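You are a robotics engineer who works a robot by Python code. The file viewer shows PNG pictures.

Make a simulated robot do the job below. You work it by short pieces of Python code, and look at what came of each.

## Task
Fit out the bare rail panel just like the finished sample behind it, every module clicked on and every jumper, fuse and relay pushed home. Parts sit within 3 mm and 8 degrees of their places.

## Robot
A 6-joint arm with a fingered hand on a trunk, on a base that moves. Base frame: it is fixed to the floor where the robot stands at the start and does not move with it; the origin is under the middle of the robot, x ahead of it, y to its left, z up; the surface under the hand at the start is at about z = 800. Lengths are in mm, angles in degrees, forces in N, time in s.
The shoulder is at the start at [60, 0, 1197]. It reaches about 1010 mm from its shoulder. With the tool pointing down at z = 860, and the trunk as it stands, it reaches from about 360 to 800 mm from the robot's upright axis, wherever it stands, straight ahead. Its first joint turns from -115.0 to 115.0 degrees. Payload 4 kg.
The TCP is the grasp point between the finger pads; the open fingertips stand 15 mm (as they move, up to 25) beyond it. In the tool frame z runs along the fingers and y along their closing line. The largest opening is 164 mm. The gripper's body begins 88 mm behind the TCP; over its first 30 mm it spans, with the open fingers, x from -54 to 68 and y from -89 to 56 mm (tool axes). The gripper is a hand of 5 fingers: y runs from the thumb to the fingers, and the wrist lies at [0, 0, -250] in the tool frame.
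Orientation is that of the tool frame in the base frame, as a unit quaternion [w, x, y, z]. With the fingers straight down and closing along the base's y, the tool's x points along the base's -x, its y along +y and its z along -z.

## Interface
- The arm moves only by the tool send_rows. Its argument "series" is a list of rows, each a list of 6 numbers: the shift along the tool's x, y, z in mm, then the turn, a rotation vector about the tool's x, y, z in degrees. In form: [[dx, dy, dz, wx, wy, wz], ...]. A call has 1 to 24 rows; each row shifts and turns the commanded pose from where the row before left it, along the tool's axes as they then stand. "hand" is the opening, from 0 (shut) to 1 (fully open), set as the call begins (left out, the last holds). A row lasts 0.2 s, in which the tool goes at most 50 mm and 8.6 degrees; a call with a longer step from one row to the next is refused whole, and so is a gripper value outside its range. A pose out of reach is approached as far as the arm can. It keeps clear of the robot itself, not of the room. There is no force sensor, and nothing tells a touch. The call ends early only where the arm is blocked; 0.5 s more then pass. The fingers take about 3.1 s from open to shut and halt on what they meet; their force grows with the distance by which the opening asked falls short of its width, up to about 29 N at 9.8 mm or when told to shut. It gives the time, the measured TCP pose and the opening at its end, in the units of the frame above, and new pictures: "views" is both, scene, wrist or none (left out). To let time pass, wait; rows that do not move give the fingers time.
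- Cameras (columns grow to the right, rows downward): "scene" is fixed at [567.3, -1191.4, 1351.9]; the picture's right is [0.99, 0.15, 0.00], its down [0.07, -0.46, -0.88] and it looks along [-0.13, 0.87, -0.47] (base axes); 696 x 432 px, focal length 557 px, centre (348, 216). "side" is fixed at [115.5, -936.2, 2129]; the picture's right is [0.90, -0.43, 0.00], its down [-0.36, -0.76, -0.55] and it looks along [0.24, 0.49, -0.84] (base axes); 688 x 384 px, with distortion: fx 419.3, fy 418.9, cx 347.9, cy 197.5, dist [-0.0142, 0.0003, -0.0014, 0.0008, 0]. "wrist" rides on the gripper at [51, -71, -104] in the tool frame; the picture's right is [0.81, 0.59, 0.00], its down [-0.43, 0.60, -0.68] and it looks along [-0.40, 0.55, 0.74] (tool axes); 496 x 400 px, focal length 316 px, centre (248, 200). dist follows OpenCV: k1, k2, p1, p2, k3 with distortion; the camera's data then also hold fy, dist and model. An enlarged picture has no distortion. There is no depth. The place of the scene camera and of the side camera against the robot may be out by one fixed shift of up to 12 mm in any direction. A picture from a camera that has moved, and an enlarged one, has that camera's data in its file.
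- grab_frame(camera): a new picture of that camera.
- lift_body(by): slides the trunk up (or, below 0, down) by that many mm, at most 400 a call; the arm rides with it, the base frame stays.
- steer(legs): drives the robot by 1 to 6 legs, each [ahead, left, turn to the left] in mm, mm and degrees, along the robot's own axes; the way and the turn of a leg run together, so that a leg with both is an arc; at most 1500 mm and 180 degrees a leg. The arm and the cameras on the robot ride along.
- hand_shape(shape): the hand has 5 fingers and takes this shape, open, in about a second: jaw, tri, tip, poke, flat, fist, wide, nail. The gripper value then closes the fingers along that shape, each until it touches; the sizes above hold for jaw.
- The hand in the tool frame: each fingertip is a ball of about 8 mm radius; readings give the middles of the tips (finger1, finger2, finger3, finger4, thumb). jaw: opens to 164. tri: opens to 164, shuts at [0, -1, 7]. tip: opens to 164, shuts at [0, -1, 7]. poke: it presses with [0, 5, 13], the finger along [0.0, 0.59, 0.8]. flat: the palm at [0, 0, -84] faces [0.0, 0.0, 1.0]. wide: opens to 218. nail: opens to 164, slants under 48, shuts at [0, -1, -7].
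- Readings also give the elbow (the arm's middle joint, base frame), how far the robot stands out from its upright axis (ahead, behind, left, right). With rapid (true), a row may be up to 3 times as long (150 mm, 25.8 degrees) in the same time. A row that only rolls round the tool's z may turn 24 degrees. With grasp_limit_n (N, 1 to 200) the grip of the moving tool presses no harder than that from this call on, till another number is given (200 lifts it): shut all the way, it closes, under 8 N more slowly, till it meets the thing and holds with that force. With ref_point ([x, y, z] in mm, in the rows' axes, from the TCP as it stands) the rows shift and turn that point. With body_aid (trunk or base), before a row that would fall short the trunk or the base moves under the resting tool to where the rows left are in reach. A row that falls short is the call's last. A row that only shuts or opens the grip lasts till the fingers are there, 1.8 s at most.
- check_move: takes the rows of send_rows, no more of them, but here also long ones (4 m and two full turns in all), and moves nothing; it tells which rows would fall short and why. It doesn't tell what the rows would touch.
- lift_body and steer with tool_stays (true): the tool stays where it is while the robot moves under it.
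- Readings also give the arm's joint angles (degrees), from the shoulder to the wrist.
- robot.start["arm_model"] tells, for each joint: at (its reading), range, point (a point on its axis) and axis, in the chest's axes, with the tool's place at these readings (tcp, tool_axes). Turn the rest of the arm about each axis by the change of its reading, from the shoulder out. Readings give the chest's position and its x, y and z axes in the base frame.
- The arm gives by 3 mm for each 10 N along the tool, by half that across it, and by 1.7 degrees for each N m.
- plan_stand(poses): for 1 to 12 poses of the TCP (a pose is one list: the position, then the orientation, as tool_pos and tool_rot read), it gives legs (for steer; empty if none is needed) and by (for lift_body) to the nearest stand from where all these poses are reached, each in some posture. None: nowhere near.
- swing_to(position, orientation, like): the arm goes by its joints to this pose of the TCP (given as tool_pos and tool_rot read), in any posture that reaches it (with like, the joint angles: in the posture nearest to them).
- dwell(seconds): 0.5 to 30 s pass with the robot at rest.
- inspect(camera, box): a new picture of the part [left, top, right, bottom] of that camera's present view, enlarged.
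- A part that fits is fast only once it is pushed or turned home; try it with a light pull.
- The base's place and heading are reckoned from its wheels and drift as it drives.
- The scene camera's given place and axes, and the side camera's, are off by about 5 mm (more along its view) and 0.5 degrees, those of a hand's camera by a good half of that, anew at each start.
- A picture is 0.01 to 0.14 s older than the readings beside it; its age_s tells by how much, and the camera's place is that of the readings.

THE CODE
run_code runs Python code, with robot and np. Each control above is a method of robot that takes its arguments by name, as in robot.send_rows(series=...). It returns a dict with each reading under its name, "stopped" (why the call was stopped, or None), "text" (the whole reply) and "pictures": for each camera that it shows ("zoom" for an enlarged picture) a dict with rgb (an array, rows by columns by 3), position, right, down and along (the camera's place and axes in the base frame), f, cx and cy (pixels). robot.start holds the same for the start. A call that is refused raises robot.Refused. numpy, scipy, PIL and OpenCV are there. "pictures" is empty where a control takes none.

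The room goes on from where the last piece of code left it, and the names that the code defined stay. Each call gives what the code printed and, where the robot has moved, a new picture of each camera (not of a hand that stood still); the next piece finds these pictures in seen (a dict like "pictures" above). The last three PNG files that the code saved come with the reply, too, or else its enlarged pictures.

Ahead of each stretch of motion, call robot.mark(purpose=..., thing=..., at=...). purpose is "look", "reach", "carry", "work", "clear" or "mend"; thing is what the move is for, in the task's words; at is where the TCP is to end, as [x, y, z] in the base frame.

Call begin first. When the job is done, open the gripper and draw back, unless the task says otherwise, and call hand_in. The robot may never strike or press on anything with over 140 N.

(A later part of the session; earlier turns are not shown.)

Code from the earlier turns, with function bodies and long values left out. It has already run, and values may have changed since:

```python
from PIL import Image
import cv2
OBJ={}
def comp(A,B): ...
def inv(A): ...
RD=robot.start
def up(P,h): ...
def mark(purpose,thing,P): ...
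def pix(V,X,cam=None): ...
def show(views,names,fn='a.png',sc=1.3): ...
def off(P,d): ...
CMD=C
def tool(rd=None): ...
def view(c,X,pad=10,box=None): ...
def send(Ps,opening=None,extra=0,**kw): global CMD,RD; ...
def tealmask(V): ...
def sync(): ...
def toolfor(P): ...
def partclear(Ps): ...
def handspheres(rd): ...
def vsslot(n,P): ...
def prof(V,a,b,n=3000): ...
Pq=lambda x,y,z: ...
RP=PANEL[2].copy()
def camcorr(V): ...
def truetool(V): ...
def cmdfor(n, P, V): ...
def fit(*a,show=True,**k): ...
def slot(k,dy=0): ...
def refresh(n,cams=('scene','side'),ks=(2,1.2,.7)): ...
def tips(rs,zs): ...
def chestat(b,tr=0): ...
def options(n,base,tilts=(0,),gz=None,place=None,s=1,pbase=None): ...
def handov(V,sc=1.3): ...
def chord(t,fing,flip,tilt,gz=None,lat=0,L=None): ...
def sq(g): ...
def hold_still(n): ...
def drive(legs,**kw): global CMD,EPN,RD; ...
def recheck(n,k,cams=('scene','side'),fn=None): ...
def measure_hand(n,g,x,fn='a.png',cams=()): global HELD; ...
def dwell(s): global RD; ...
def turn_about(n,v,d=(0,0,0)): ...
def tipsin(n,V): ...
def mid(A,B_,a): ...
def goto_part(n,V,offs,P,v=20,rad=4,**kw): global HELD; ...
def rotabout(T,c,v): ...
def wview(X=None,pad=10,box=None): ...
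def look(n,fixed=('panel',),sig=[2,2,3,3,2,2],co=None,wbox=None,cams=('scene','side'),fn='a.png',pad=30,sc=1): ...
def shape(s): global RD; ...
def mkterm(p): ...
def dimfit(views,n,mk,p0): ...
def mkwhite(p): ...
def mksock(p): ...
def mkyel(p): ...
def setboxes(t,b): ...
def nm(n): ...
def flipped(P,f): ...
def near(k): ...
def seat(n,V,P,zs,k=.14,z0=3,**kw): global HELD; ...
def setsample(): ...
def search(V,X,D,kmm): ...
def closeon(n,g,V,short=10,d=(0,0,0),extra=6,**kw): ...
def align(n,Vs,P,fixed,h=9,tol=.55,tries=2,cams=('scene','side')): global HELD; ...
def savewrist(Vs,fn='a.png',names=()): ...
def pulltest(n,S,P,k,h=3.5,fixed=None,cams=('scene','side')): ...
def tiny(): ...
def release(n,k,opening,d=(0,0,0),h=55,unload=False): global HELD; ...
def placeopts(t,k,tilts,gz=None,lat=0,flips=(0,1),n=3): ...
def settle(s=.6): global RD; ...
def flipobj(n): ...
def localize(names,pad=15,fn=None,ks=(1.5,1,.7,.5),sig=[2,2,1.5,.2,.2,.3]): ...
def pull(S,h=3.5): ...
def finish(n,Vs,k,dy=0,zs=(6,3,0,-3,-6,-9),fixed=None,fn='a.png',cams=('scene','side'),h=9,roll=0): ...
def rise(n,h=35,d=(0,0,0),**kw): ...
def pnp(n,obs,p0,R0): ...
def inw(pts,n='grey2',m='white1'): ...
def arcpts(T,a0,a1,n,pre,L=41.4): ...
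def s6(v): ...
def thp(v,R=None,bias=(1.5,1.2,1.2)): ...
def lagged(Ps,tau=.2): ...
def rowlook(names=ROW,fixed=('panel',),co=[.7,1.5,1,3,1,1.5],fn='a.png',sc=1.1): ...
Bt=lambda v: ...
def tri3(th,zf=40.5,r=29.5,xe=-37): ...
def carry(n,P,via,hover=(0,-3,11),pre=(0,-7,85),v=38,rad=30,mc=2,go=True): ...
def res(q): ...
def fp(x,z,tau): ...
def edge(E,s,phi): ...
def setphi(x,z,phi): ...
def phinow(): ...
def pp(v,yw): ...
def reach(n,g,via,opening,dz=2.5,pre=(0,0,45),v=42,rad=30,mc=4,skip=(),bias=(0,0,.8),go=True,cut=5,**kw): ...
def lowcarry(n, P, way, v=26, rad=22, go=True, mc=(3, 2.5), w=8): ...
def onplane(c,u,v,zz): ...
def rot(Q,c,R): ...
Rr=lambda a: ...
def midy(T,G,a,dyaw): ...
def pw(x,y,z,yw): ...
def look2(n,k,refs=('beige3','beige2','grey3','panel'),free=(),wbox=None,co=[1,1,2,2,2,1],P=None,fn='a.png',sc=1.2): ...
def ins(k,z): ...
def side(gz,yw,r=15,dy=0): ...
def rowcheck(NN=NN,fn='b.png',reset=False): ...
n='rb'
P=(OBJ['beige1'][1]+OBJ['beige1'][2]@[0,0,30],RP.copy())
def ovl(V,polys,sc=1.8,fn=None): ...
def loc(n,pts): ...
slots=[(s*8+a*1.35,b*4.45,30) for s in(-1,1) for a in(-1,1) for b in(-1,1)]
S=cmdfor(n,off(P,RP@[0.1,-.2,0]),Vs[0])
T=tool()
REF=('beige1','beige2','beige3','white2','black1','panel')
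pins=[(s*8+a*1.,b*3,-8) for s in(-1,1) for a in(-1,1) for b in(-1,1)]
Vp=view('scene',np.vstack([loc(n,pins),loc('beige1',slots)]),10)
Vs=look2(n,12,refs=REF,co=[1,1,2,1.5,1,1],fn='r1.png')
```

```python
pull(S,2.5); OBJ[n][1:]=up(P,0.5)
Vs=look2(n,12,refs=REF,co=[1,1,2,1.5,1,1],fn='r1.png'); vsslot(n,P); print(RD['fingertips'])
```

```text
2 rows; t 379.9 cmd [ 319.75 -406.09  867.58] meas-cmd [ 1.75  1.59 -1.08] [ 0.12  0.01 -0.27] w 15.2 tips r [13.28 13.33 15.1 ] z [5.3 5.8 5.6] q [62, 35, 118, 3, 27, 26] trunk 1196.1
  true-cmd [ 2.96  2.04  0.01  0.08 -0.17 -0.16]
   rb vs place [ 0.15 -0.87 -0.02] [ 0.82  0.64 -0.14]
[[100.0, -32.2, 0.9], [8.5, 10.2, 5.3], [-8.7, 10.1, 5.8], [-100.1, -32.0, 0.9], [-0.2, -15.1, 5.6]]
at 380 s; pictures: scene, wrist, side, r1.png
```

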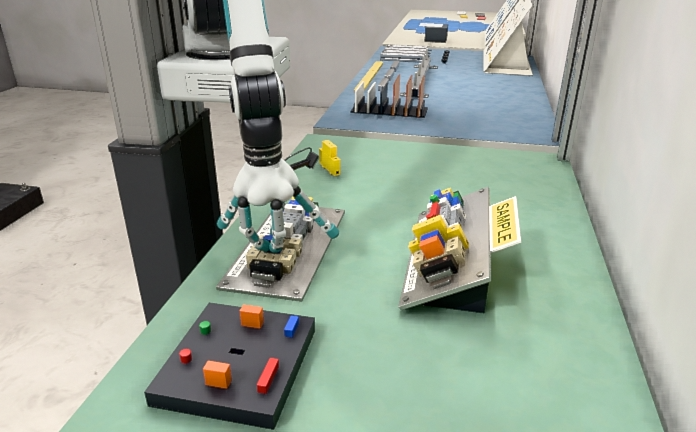

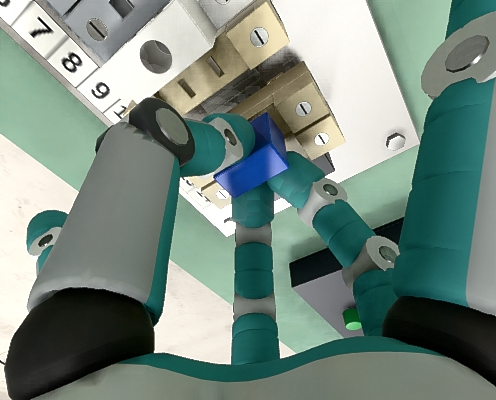

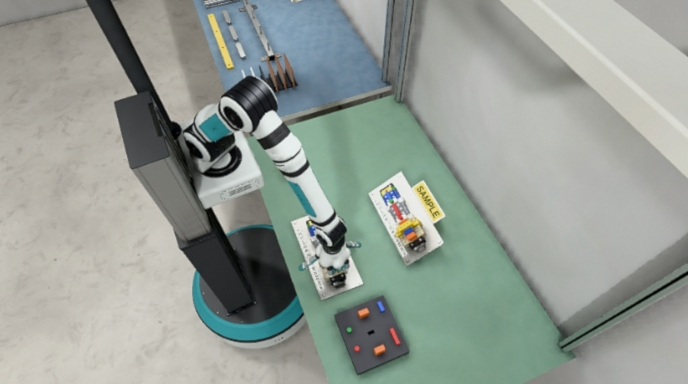

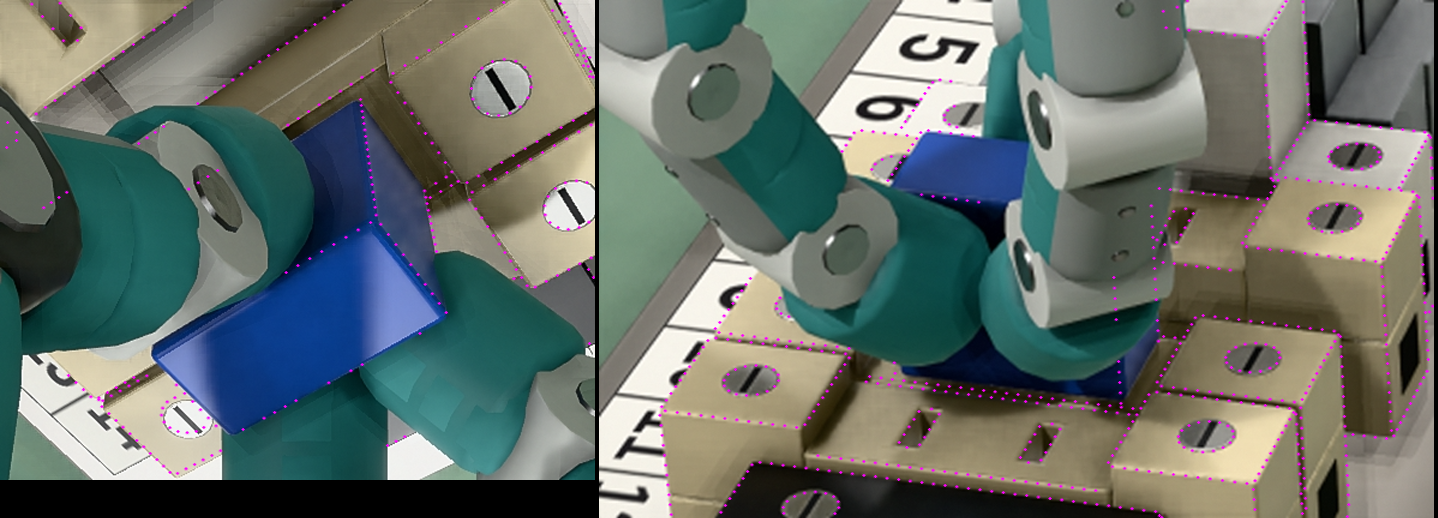

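```python
def gapview(n,ref,fn,X=None):
    V=view('scene',X if X is not None else loc(n,[(s*15,-7.5,z) for s in(-1,1) for z in(0,6)]),6); return V
V0=gapview(n,0,0); box0=None
pull(S,3.8); OBJ[n][1:]=up(P,0.3)
Vs=look2(n,12,refs=REF,co=[1,1,2,1.5,1,1],fn=None); vsslot(n,P); print(RD['fingertips'])
Vp=view('scene',loc('beige1',[(s*15,-7.5,z) for s in(-1,1) for z in(30,36)]),6)
Image.fromarray(np.hstack([V0['rgb'],Vp['rgb']])).save('r1.png')
```

```text
2 rows; t 380.6 cmd [ 319.75 -406.09  868.88] meas-cmd [ 0.95  2.09 -0.48] [ 0.    0.01 -0.27] w 15.2 tips r [13.28 12.69 15.1 ] z [5.3 6.  5.6] q [62, 35, 118, 3, 27, 26] trunk 1196.4
  true-cmd [ 2.52  2.35  0.12 -0.   -0.19 -0.16]
   rb vs place [ 0.11 -0.48  1.91] [ 0.33 -0.02 -0.03]
[[100.0, -32.2, 0.9], [8.5, 10.2, 5.3], [-8.3, 9.6, 6.0], [-100.1, -32.0, 0.9], [-0.2, -15.1, 5.6]]
at 381 s; pictures: scene, wrist, side, r1.png
```

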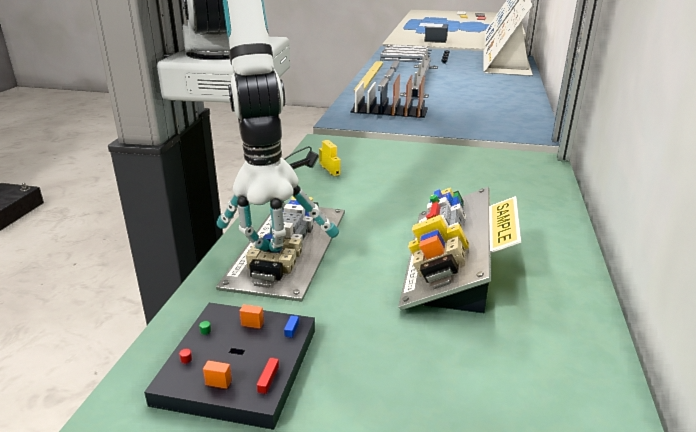

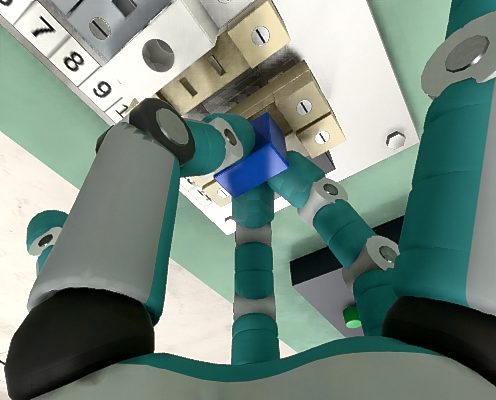

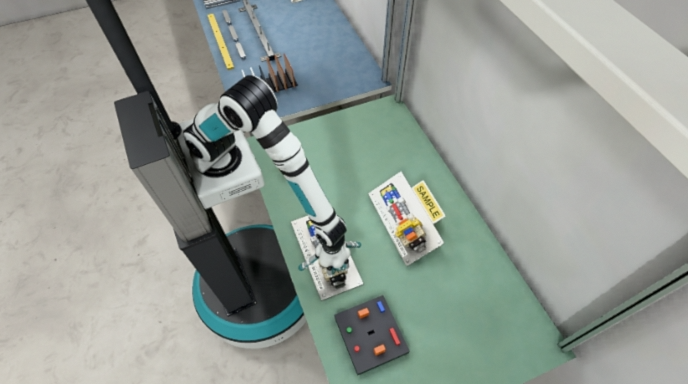

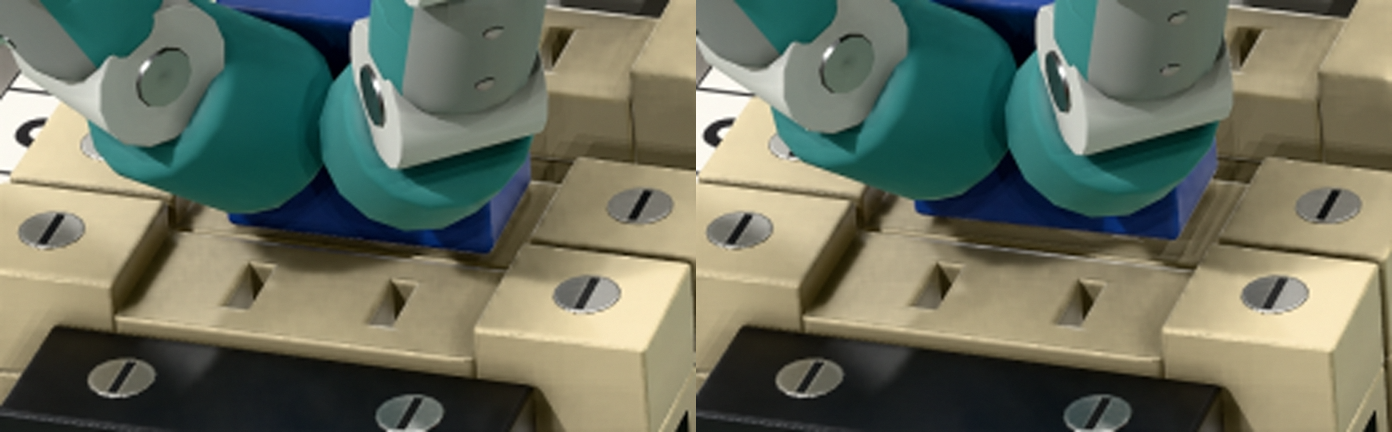

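```python
mark('work',nm(n),toolfor(P))
def zmeas(n,P,refs):
    import io,contextlib
    b=io.StringIO()
    with contextlib.redirect_stdout(b): Vs=look2(n,0,refs=refs,co=[.5,.5,1.5,1,.5,.5],fn=None); p,e=vsslot(n,P)
    print('   h',round(tool()[0][2]-S[0][2],1),'part',p,e,'tool z true-S',round(truetool(Vs[0])[0][2]-S[0][2],2),'true-cmd',camcorr(Vs[0])[:3],'meas-cmd',np.array(RD['tool_pos'])-CMD[0]); return Vs
send([tool(),up(S,7),up(S,11)],grasp_limit_n=28); OBJ[n][1:]=up(P,9.3); Vs=zmeas(n,P,REF)
Vp=view('scene',np.vstack([loc(n,pins),loc('beige1',slots)]),10); Vp['cam']=Vs[2]['cam']
ovl(Vp,[(loc(n,pins),(255,0,255)),(loc('beige1',slots),(0,255,255))],fn='r2.png');
```

```text
2 rows; t 381.5 cmd [ 319.75 -406.09  876.08] meas-cmd [ 0.75  0.39 -0.58] [ 0.    0.01 -0.27] w 15.6 tips r [13.28 12.69 15.  ] z [5.3 6.  5.4] q [62, 33, 118, 3, 28, 26] trunk 1196.4
   h 11.0 part [-0.15 -1.28 10.1 ] [ 0.65  0.09 -0.2 ] tool z true-S 11.64 true-cmd [2.21 1.69 0.64] meas-cmd [ 0.75  0.39 -0.58]
at 381 s; pictures: scene, wrist, side, r2.png
```

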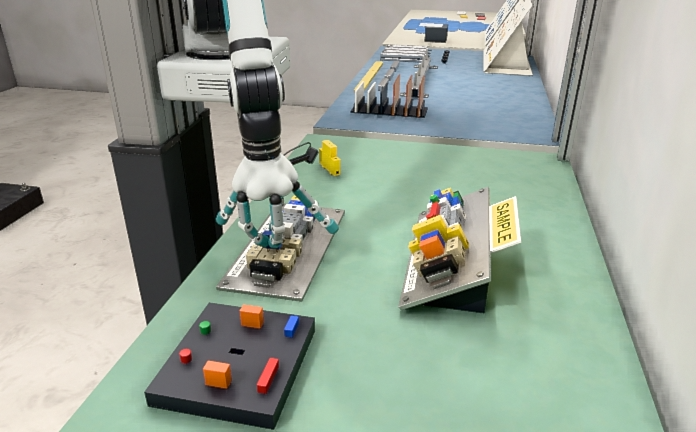

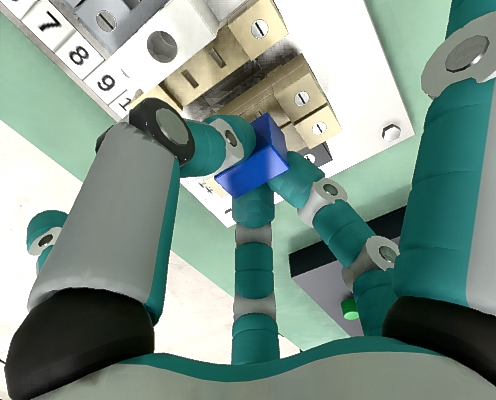

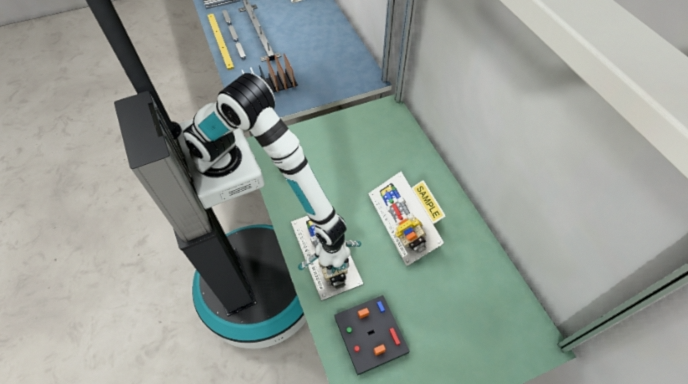

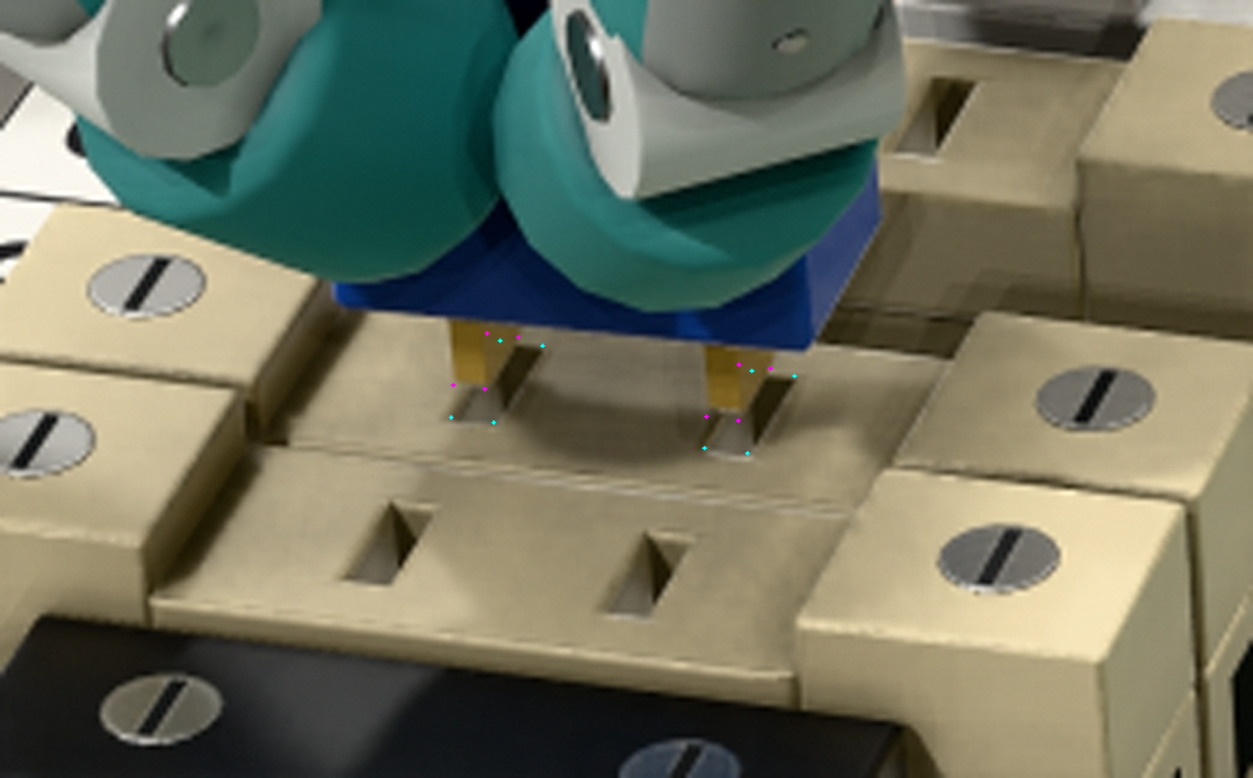

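```python
S=off(S,RP@[0,.3,0])
send([tool(),up(S,9.8),up(S,8),up(S,6),up(S,4)]); OBJ[n][1:]=up(P,2.8); Vs=zmeas(n,P,REF)
z=(P[1].T@(OBJ[n][1]-P[0]))[2]
assert z<5
for h in (1.5,-1,-4.5,-9):
    send([tool(),up(S,h)]); OBJ[n][1:]=up(P,max(h-1,0)); Vs=zmeas(n,P,REF)
show([Vs[1],Vs[2]],[n,'beige1','beige2'],'r1.png',1.2)
```

```text
4 rows; t 382.6 cmd [ 319.77 -405.79  869.08] meas-cmd [ 1.23  1.19 -1.48] [ 0.    0.01 -0.27] w 15.6 tips r [13.28 12.69 15.  ] z [5.3 6.  5.4] q [62, 35, 118, 3, 27, 26] trunk 1196.4
   h 4.0 part [ 0.23 -0.38  2.36] [ 0.95  0.73 -0.25] tool z true-S 4.04 true-cmd [3.02 2.19 0.04] meas-cmd [ 1.23  1.19 -1.48]
1 rows; t 383.3 cmd [ 319.77 -405.79  866.58] meas-cmd [ 1.33  1.59 -0.78] [ 0.    0.01 -0.27] w 15.6 tips r [13.28 12.69 15.  ] z [5.3 6.  5.4] q [62, 35, 118, 3, 27, 26] trunk 1196.4
   h 1.5 part [ 0.14 -0.64 -0.28] [ 0.88  0.69 -0.33] tool z true-S 2.0 true-cmd [3.13 2.25 0.5 ] meas-cmd [ 1.33  1.59 -0.78]
1 rows; t 383.8 cmd [ 319.77 -405.79  864.08] meas-cmd [1.13 1.69 1.22] [-0.11  0.01 -0.16] w 15.7 tips r [13.28 12.69 15.  ] z [5.3 6.  5.4] q [62, 35, 118, 3, 26, 26] trunk 1196.5
   h -1.0 part [ 0.32 -0.62 -0.57] [0.64 0.36 0.22] tool z true-S 1.46 true-cmd [2.96 2.26 2.46] meas-cmd [1.13 1.69 1.22]
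1 rows; t 384.3 cmd [ 319.77 -405.79  860.58] meas-cmd [1.63 2.79 3.82] [-0.11  0.01 -0.28] w 15.6 tips r [12.78 12.69 15.  ] z [5.2 6.  5.4] q [62, 35, 118, 3, 26, 26] trunk 1197.5
   h -4.5 part [ 0.27 -0.64 -0.66] [0.47 0.43 0.07] tool z true-S 0.78 true-cmd [2.89 2.22 5.28] meas-cmd [1.63 2.79 3.82]
1 rows; t 384.8 cmd [ 319.77 -405.79  856.08] meas-cmd [2.33 0.69 8.22] [-0.23 -0.1  -0.28] w 16.6 tips r [11.21 13.09 15.  ] z [5.5 3.8 5.4] q [62, 35, 118, 3, 26, 26] trunk 1197.8
   h -9.0 part [ 0.35 -0.34 -0.72] [-0.05  0.22  0.31] tool z true-S 0.05 true-cmd [3.02 2.53 9.05] meas-cmd [2.33 0.69 8.22]
at 385 s; pictures: scene, wrist, side, r1.png
```

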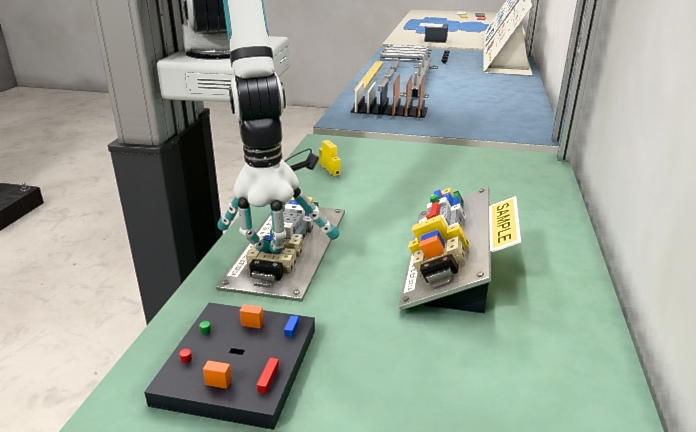

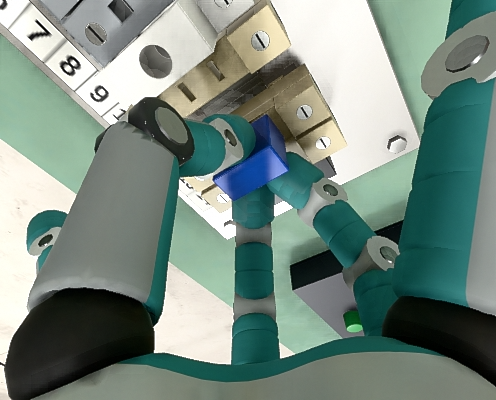

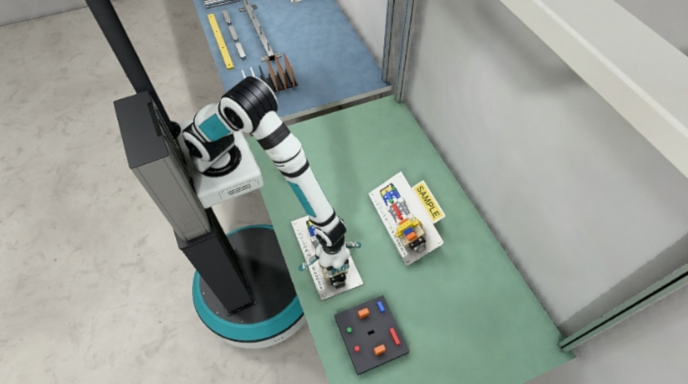

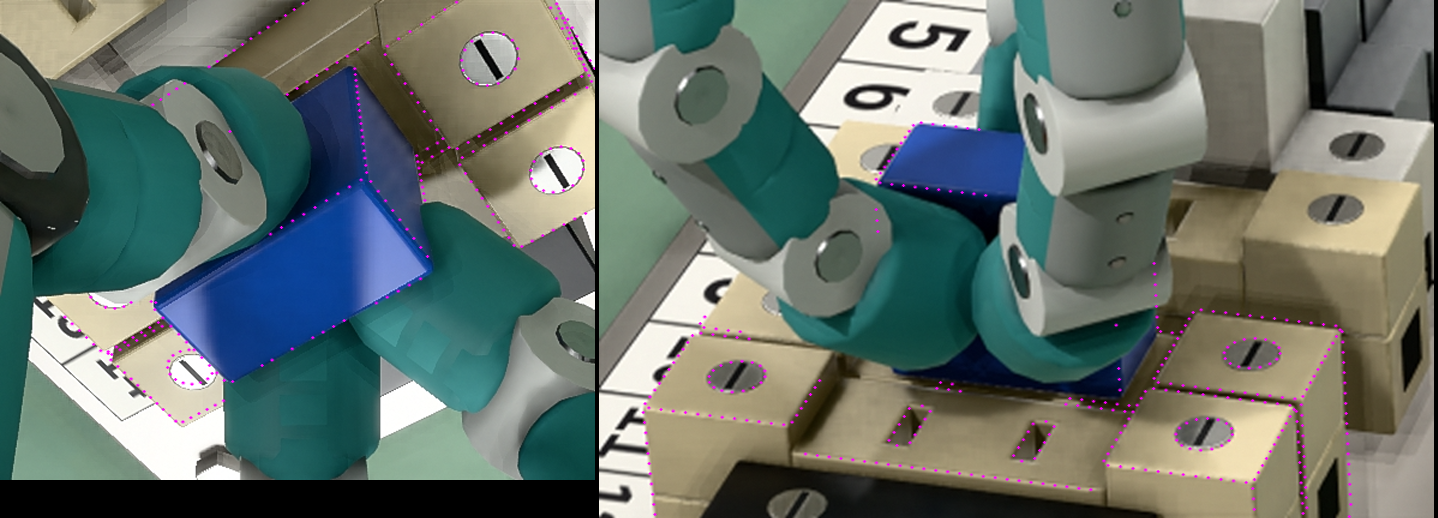

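```python
pull(S,2.0); OBJ[n][1:]=up(P,0); Vs=zmeas(n,P,REF)
send([tool(),up(S,3.0)]); OBJ[n][1:]=up(P,0); Vs=zmeas(n,P,REF)
show([Vs[1],Vs[2]],[n,'beige1','beige2'],'r2.png',1.2)
```

```text
2 rows; t 385.5 cmd [ 319.77 -405.79  867.08] meas-cmd [ 2.03  2.09 -1.28] [ 0.    0.01 -0.39] w 16.4 tips r [11.78 12.3  14.21] z [4.5 4.9 5.6] q [62, 35, 118, 3, 27, 26] trunk 1196.1
   h 2.0 part [ 0.42 -0.33 -0.3 ] [ 1.3   0.85 -0.16] tool z true-S 1.29 true-cmd [ 3.4   2.84 -0.71] meas-cmd [ 2.03  2.09 -1.28]
1 rows; t 386.0 cmd [ 319.77 -405.79  868.08] meas-cmd [ 1.23  2.49 -0.48] [ 0.    0.12 -0.16] w 16.4 tips r [11.78 12.3  14.21] z [4.5 4.9 5.6] q [62, 35, 118, 3, 27, 26] trunk 1196.4
   h 3.0 part [ 0.25 -0.63  2.11] [ 0.76  1.67 -0.72] tool z true-S 3.42 true-cmd [3.67 2.67 0.42] meas-cmd [ 1.23  2.49 -0.48]
at 386 s; pictures: scene, wrist, side, r2.png
```

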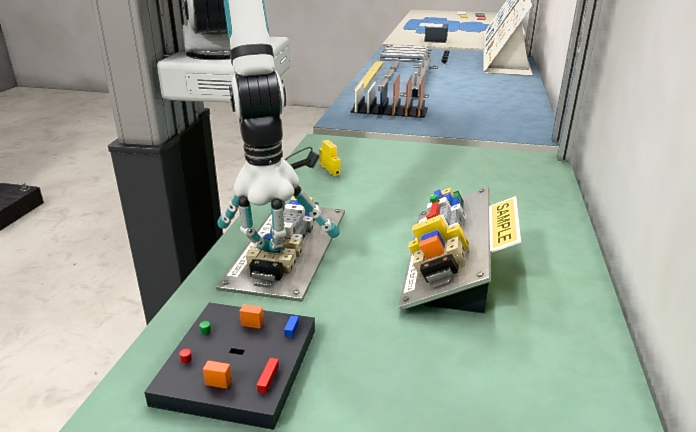

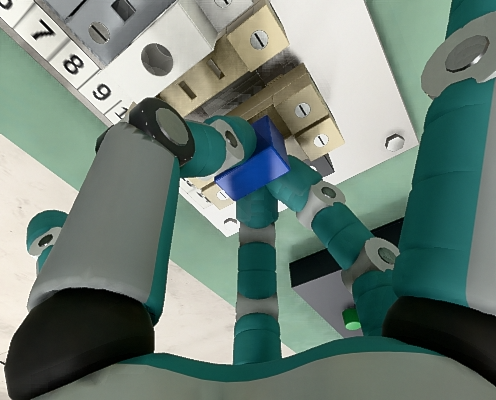

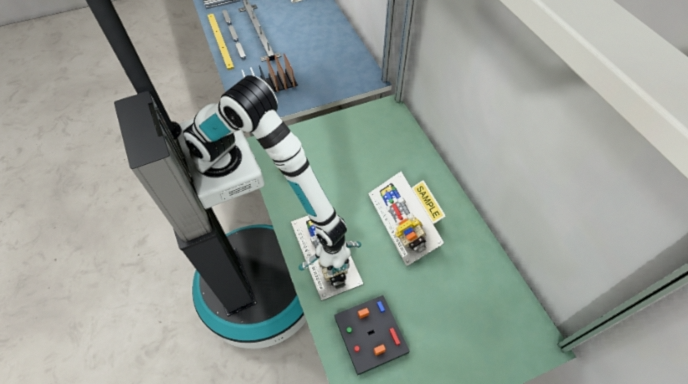

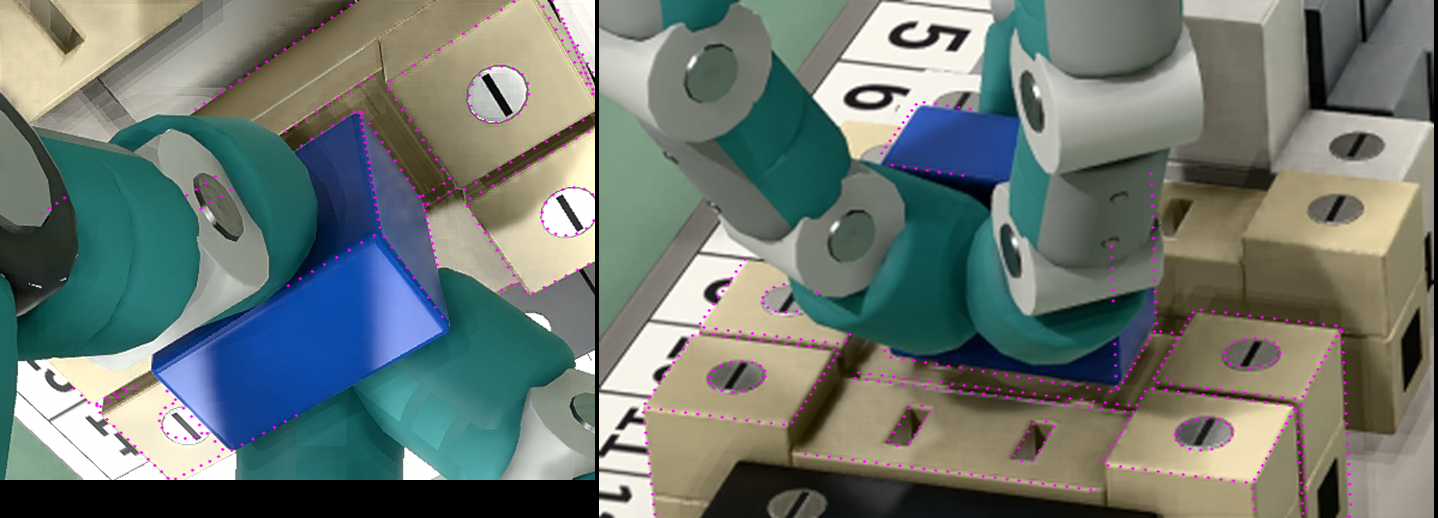

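```python
send([tool(),up(S,3.0),up(S,3.0),up(S,6),up(S,10.5)],grasp_limit_n=2); OBJ[n][1:]=up(P,9.3)
import io,contextlib
Vs=look2(n,12,refs=REF,co=[1,1,5,2,2,1],fn=None); vsslot(n,P); print(RD['fingertips'])
Vp=view('scene',np.vstack([loc(n,pins),loc('beige1',slots)]),10); Vp['cam']=Vs[2]['cam']
ovl(Vp,[(loc(n,pins),(255,0,255)),(loc('beige1',slots),(0,255,255))],fn='r1.png');
```

```text
4 rows; t 387.3 cmd [ 319.77 -405.79  875.58] meas-cmd [ 2.43  0.99 -0.18] [-0.11  0.13 -0.16] w 13.1 tips r [13.69 13.91 16.11] z [6.  6.7 6.7] q [62, 34, 118, 3, 28, 26] trunk 1196.5
  true-cmd [ 3.97  2.24 -0.2   0.02 -0.21 -0.16]
   rb vs place [ 0.66 -1.43  7.65] [-1.27  2.04 -0.3 ]
[[101.7, -32.9, -0.8], [7.1, 11.7, 6.0], [-7.2, 11.9, 6.7], [-100.7, -33.1, -1.6], [0.5, -16.1, 6.7]]
at 387 s; pictures: scene, wrist, side, r1.png
```

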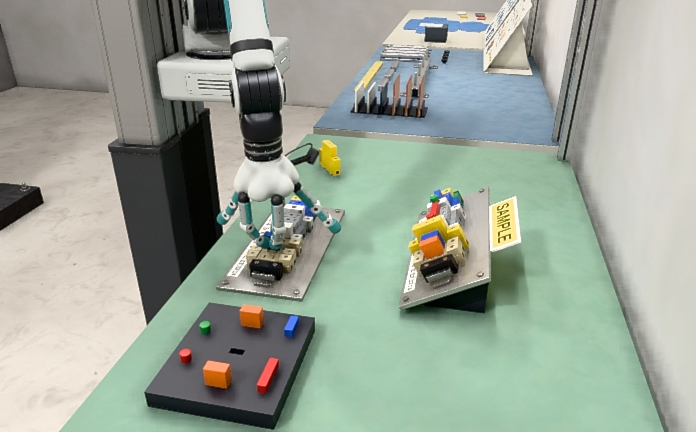

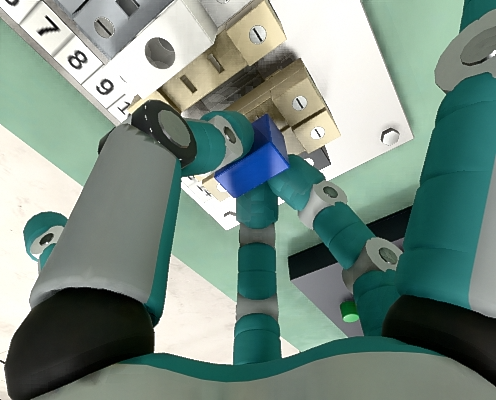

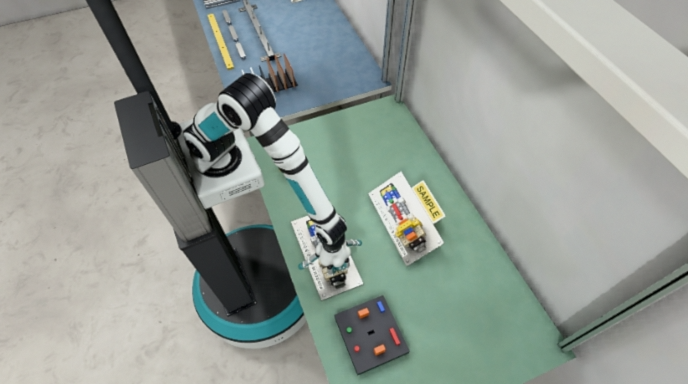

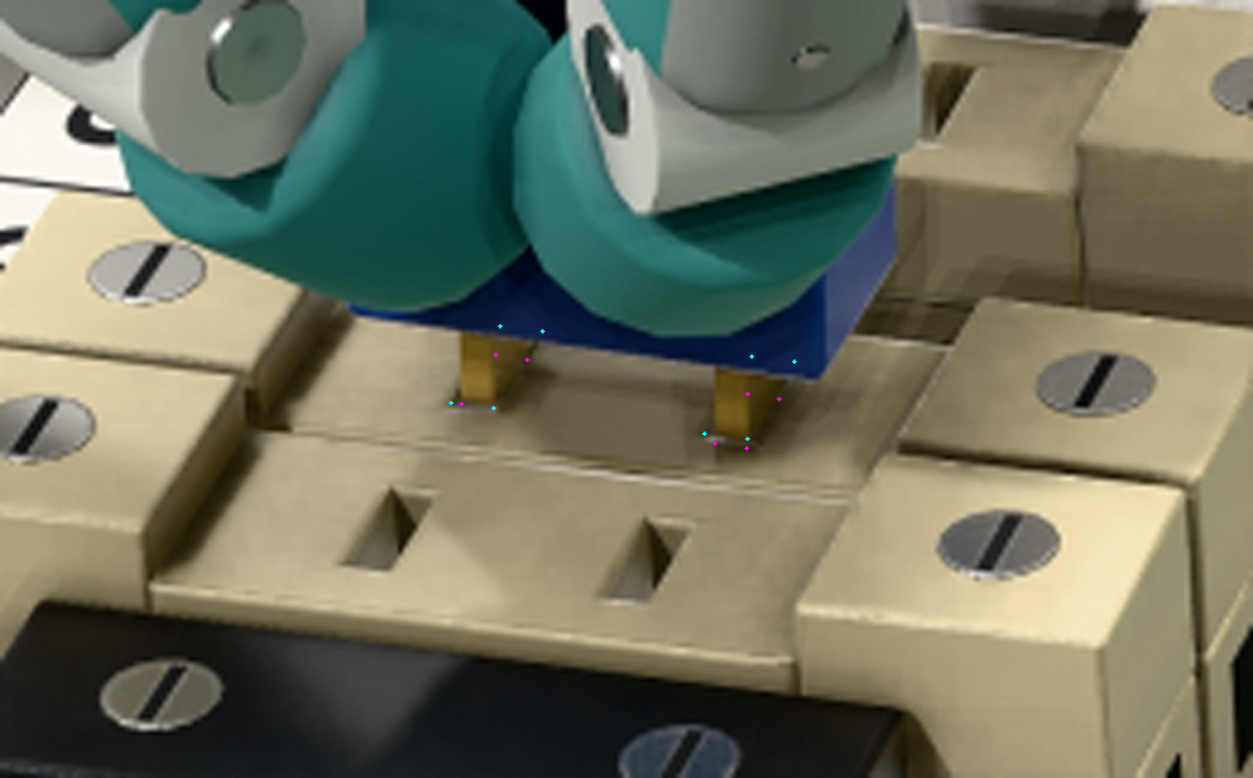

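```python
S=cmdfor(n,off(P,RP@[0.15,-.6,0]),Vs[0]); HELD=(n,comp(inv(S),P))
send([tool(),up(S,8.5),up(S,9),up(S,9)],grasp_limit_n=22); OBJ[n][1:]=up(P,9.8)
Vs=zmeas(n,P,REF)
Vp=view('scene',np.vstack([loc(n,pins),loc('beige1',slots)]),10); Vp['cam']=Vs[2]['cam']
ovl(Vp,[(loc(n,pins),(255,0,255)),(loc('beige1',slots),(0,255,255))],fn='r2.png');
```

```text
3 rows; t 388.4 cmd [ 318.25 -405.49  876.92] meas-cmd [ 2.25  2.29 -1.02] [ 0.19 -0.2   0.  ] w 14.9 tips r [12.54 12.73 14.  ] z [6.  5.7 5.9] q [64, 33, 118, 9, 28, 19] trunk 1196.5
   h 9.0 part [ 0.11 -0.03 10.24] [ 0.55 -0.33 -0.17] tool z true-S 8.8 true-cmd [ 3.96  3.12 -0.2 ] meas-cmd [ 2.25  2.29 -1.02]
at 388 s; pictures: scene, wrist, side, r2.png
```

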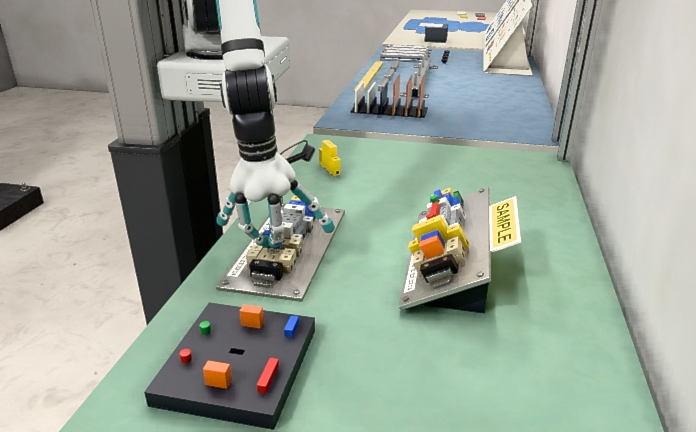

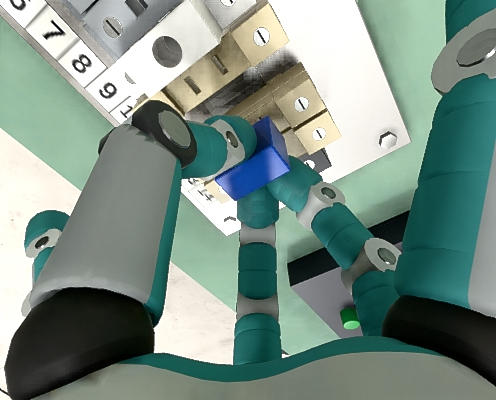

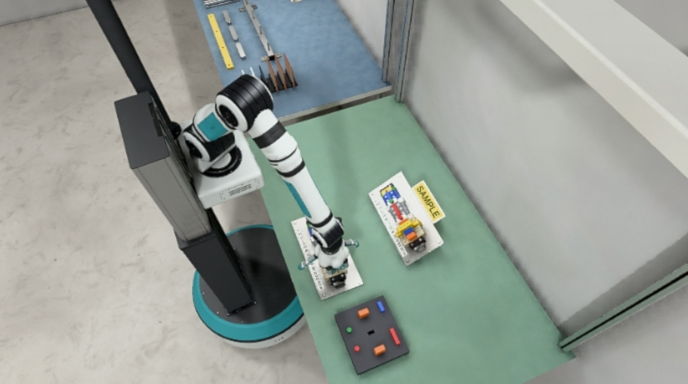

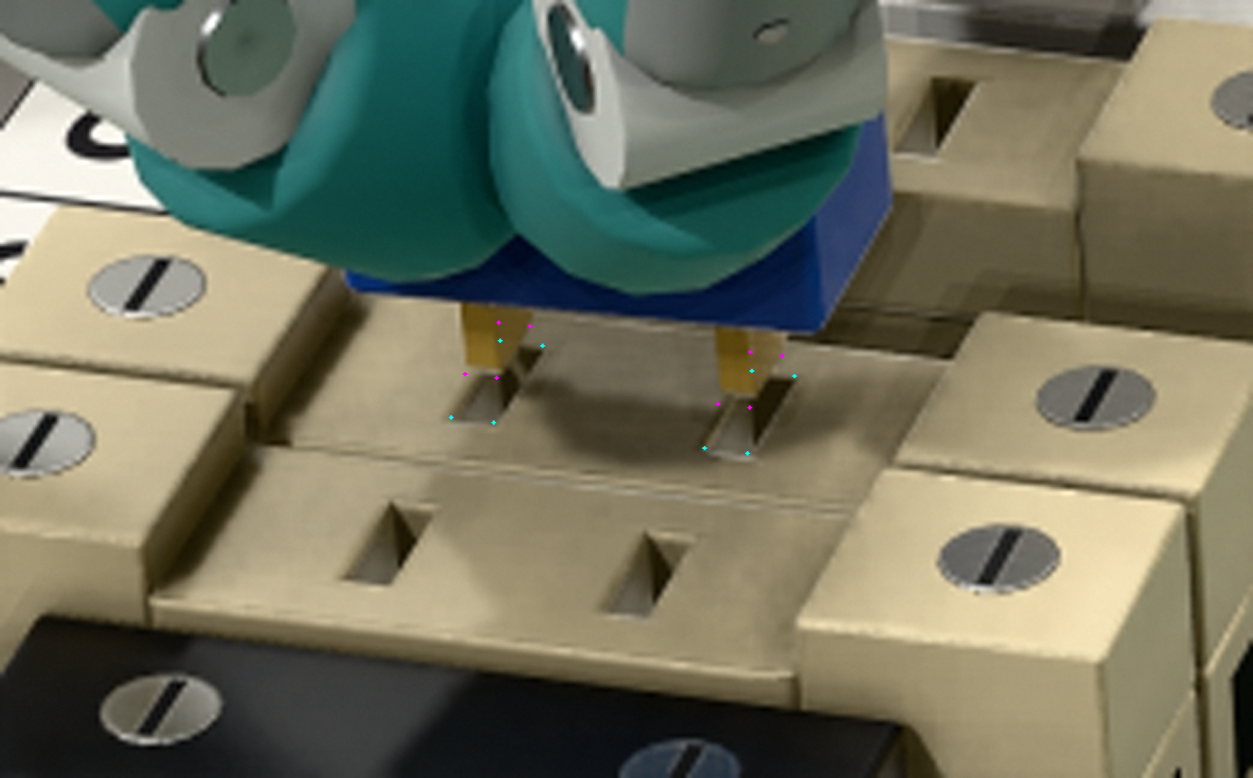

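```python
S=off(S,RP@[0,-.5,-1.6])
send([tool()]+[up(S,z) for z in (9,7.5,5.5,3)]); OBJ[n][1:]=up(P,3); Vs=zmeas(n,P,REF)
z=(P[1].T@(OBJ[n][1]-P[0]))[2]; assert z<4.5
send([tool()]+[up(S,z) for z in (0,-4,-7.5)]); OBJ[n][1:]=up(P,-.5); Vs=zmeas(n,P,REF)
z=(P[1].T@(OBJ[n][1]-P[0]))[2]; assert z<.3
send([tool(),up(S,-4),up(S,-1.2)]); send([tool()]+[up(S,z) for z in (-1,-.5,1.5,4.5)],grasp_limit_n=2); OBJ[n][1:]=up(P,1)
Vs=look2(n,12,refs=REF,co=[1,1,4,2,2,1],fn='r1.png'); vsslot(n,P); print(RD['fingertips'])
```

```text
4 rows; t 389.6 cmd [ 318.22 -405.99  869.32] meas-cmd [ 2.38  1.49 -1.92] [ 0.31 -0.2  -0.11] w 15.0 tips r [12.54 12.07 14.  ] z [6.  4.9 5.9] q [64, 35, 118, 9, 28, 19] trunk 1196.4
   h 3.0 part [-0.06 -0.74  2.4 ] [ 1.33  0.1  -0.26] tool z true-S 2.81 true-cmd [ 3.97  2.73 -0.19] meas-cmd [ 2.38  1.49 -1.92]
3 rows; t 390.3 cmd [ 318.22 -405.99  858.82] meas-cmd [2.58 2.59 4.78] [ 0.08 -0.31 -0.12] w 15.3 tips r [12.61 12.07 14.  ] z [4.9 4.9 5.9] q [64, 36, 118, 9, 27, 18] trunk 1197.6
   h -7.5 part [ 0.26 -0.55 -0.76] [0.53 0.14 0.07] tool z true-S -1.46 true-cmd [4.12 2.77 6.04] meas-cmd [2.58 2.59 4.78]
2 rows; t 391.2 cmd [ 318.22 -405.99  865.12] meas-cmd [ 2.28  2.39 -0.72] [ 0.31 -0.32  0.  ] w 15.4 tips r [12.61 12.07 15.1 ] z [4.9 4.9 6.2] q [64, 35, 118, 9, 27, 18] trunk 1197.2
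4 rows; t 392.4 cmd [ 318.22 -405.99  870.82] meas-cmd [ 0.98  1.39 -1.32] [ 0.31 -0.32  0.  ] w 14.3 tips r [14.2  14.75 15.71] z [6.4 6.8 6.6] q [64, 34, 118, 9, 28, 18] trunk 1197.4
  true-cmd [ 2.78  2.06  0.49  0.19 -0.26 -0.05]
   rb vs place [-0.42 -0.44  3.95] [ 3.18 -1.41  0.97]
[[97.8, -31.7, 0.8], [7.1, 12.3, 6.4], [-7.5, 12.7, 6.8], [-97.2, -31.9, 0.6], [0.4, -15.7, 6.6]]
at 392 s; pictures: scene, wrist, side, r1.png
```

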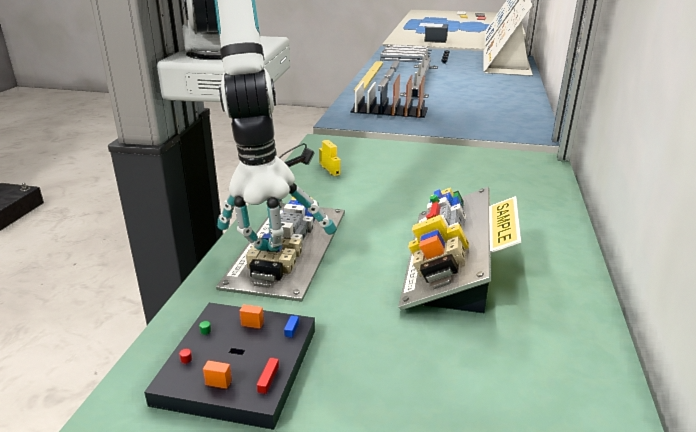

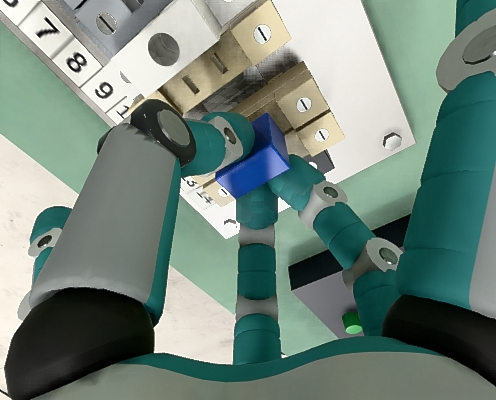

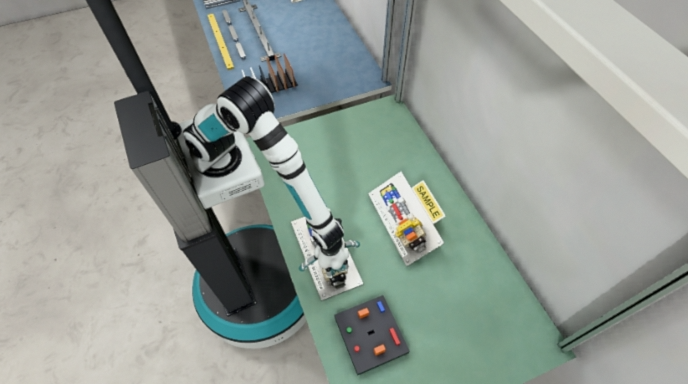

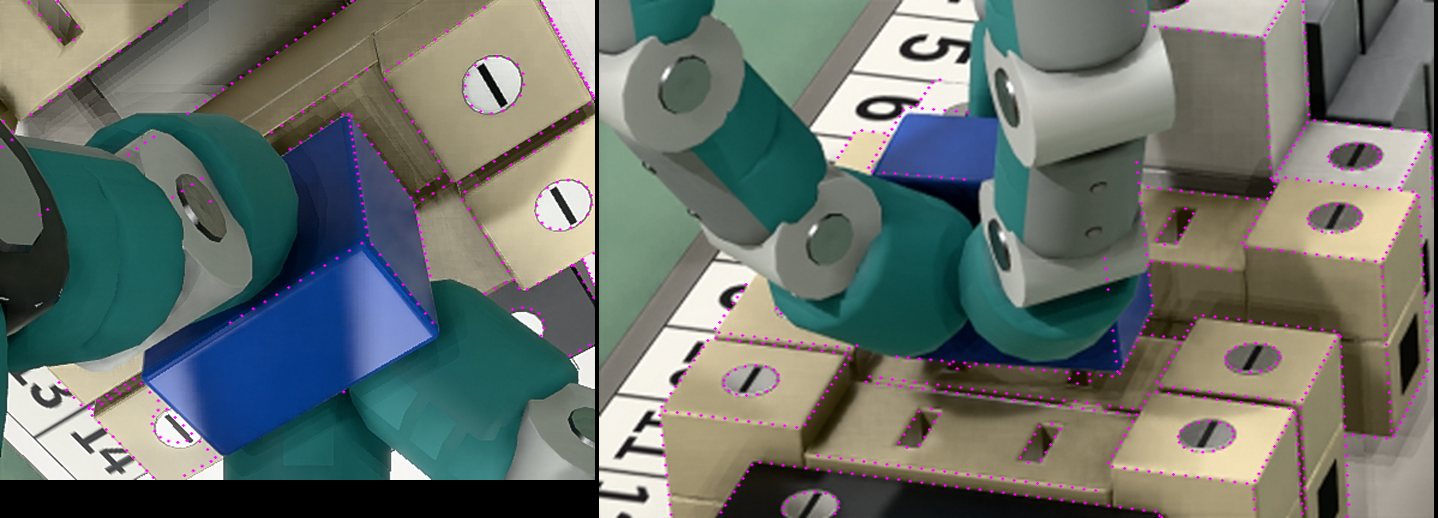

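```python
send([tool()]+[up(S,z) for z in (4.5,4.5,7,9.5)],grasp_limit_n=1); OBJ[n][1:]=up(P,8.5)
Vs=look2(n,12,refs=REF,co=[1,1,4,3,2,1],fn=None); vsslot(n,P); print(RD['fingertips'])
Vp=view('scene',np.vstack([loc(n,pins),loc('beige1',slots)]),10); Vp['cam']=Vs[2]['cam']
ovl(Vp,[(loc(n,pins),(255,0,255)),(loc('beige1',slots),(0,255,255))],fn='r2.png');
z=robot.inspect(camera='scene',box=[400,215,480,265])['pictures']['zoom']; Image.fromarray(cv2.resize(z['rgb'],None,fx=1.8,fy=1.8,interpolation=cv2.INTER_CUBIC)).save('r3.png')
```

```text
4 rows; t 393.6 cmd [ 318.22 -405.99  875.82] meas-cmd [1.68 1.29 0.98] [ 0.31 -0.32  0.  ] w 15.2 tips r [14.67 15.23 15.71] z [6.2 6.1 6.6] q [64, 34, 118, 9, 28, 19] trunk 1197.4
  true-cmd [ 3.42  2.35  0.48  0.18 -0.25 -0.04]
   rb vs place [0.1  0.04 8.65] [ 2.87 -0.73  1.84]
[[108.1, -35.4, -7.3], [8.0, 12.3, 6.2], [-7.6, 13.2, 6.1], [-108.0, -35.9, -6.8], [0.4, -15.7, 6.6]]
at 394 s; pictures: scene, wrist, side, r2.png, r3.png
```

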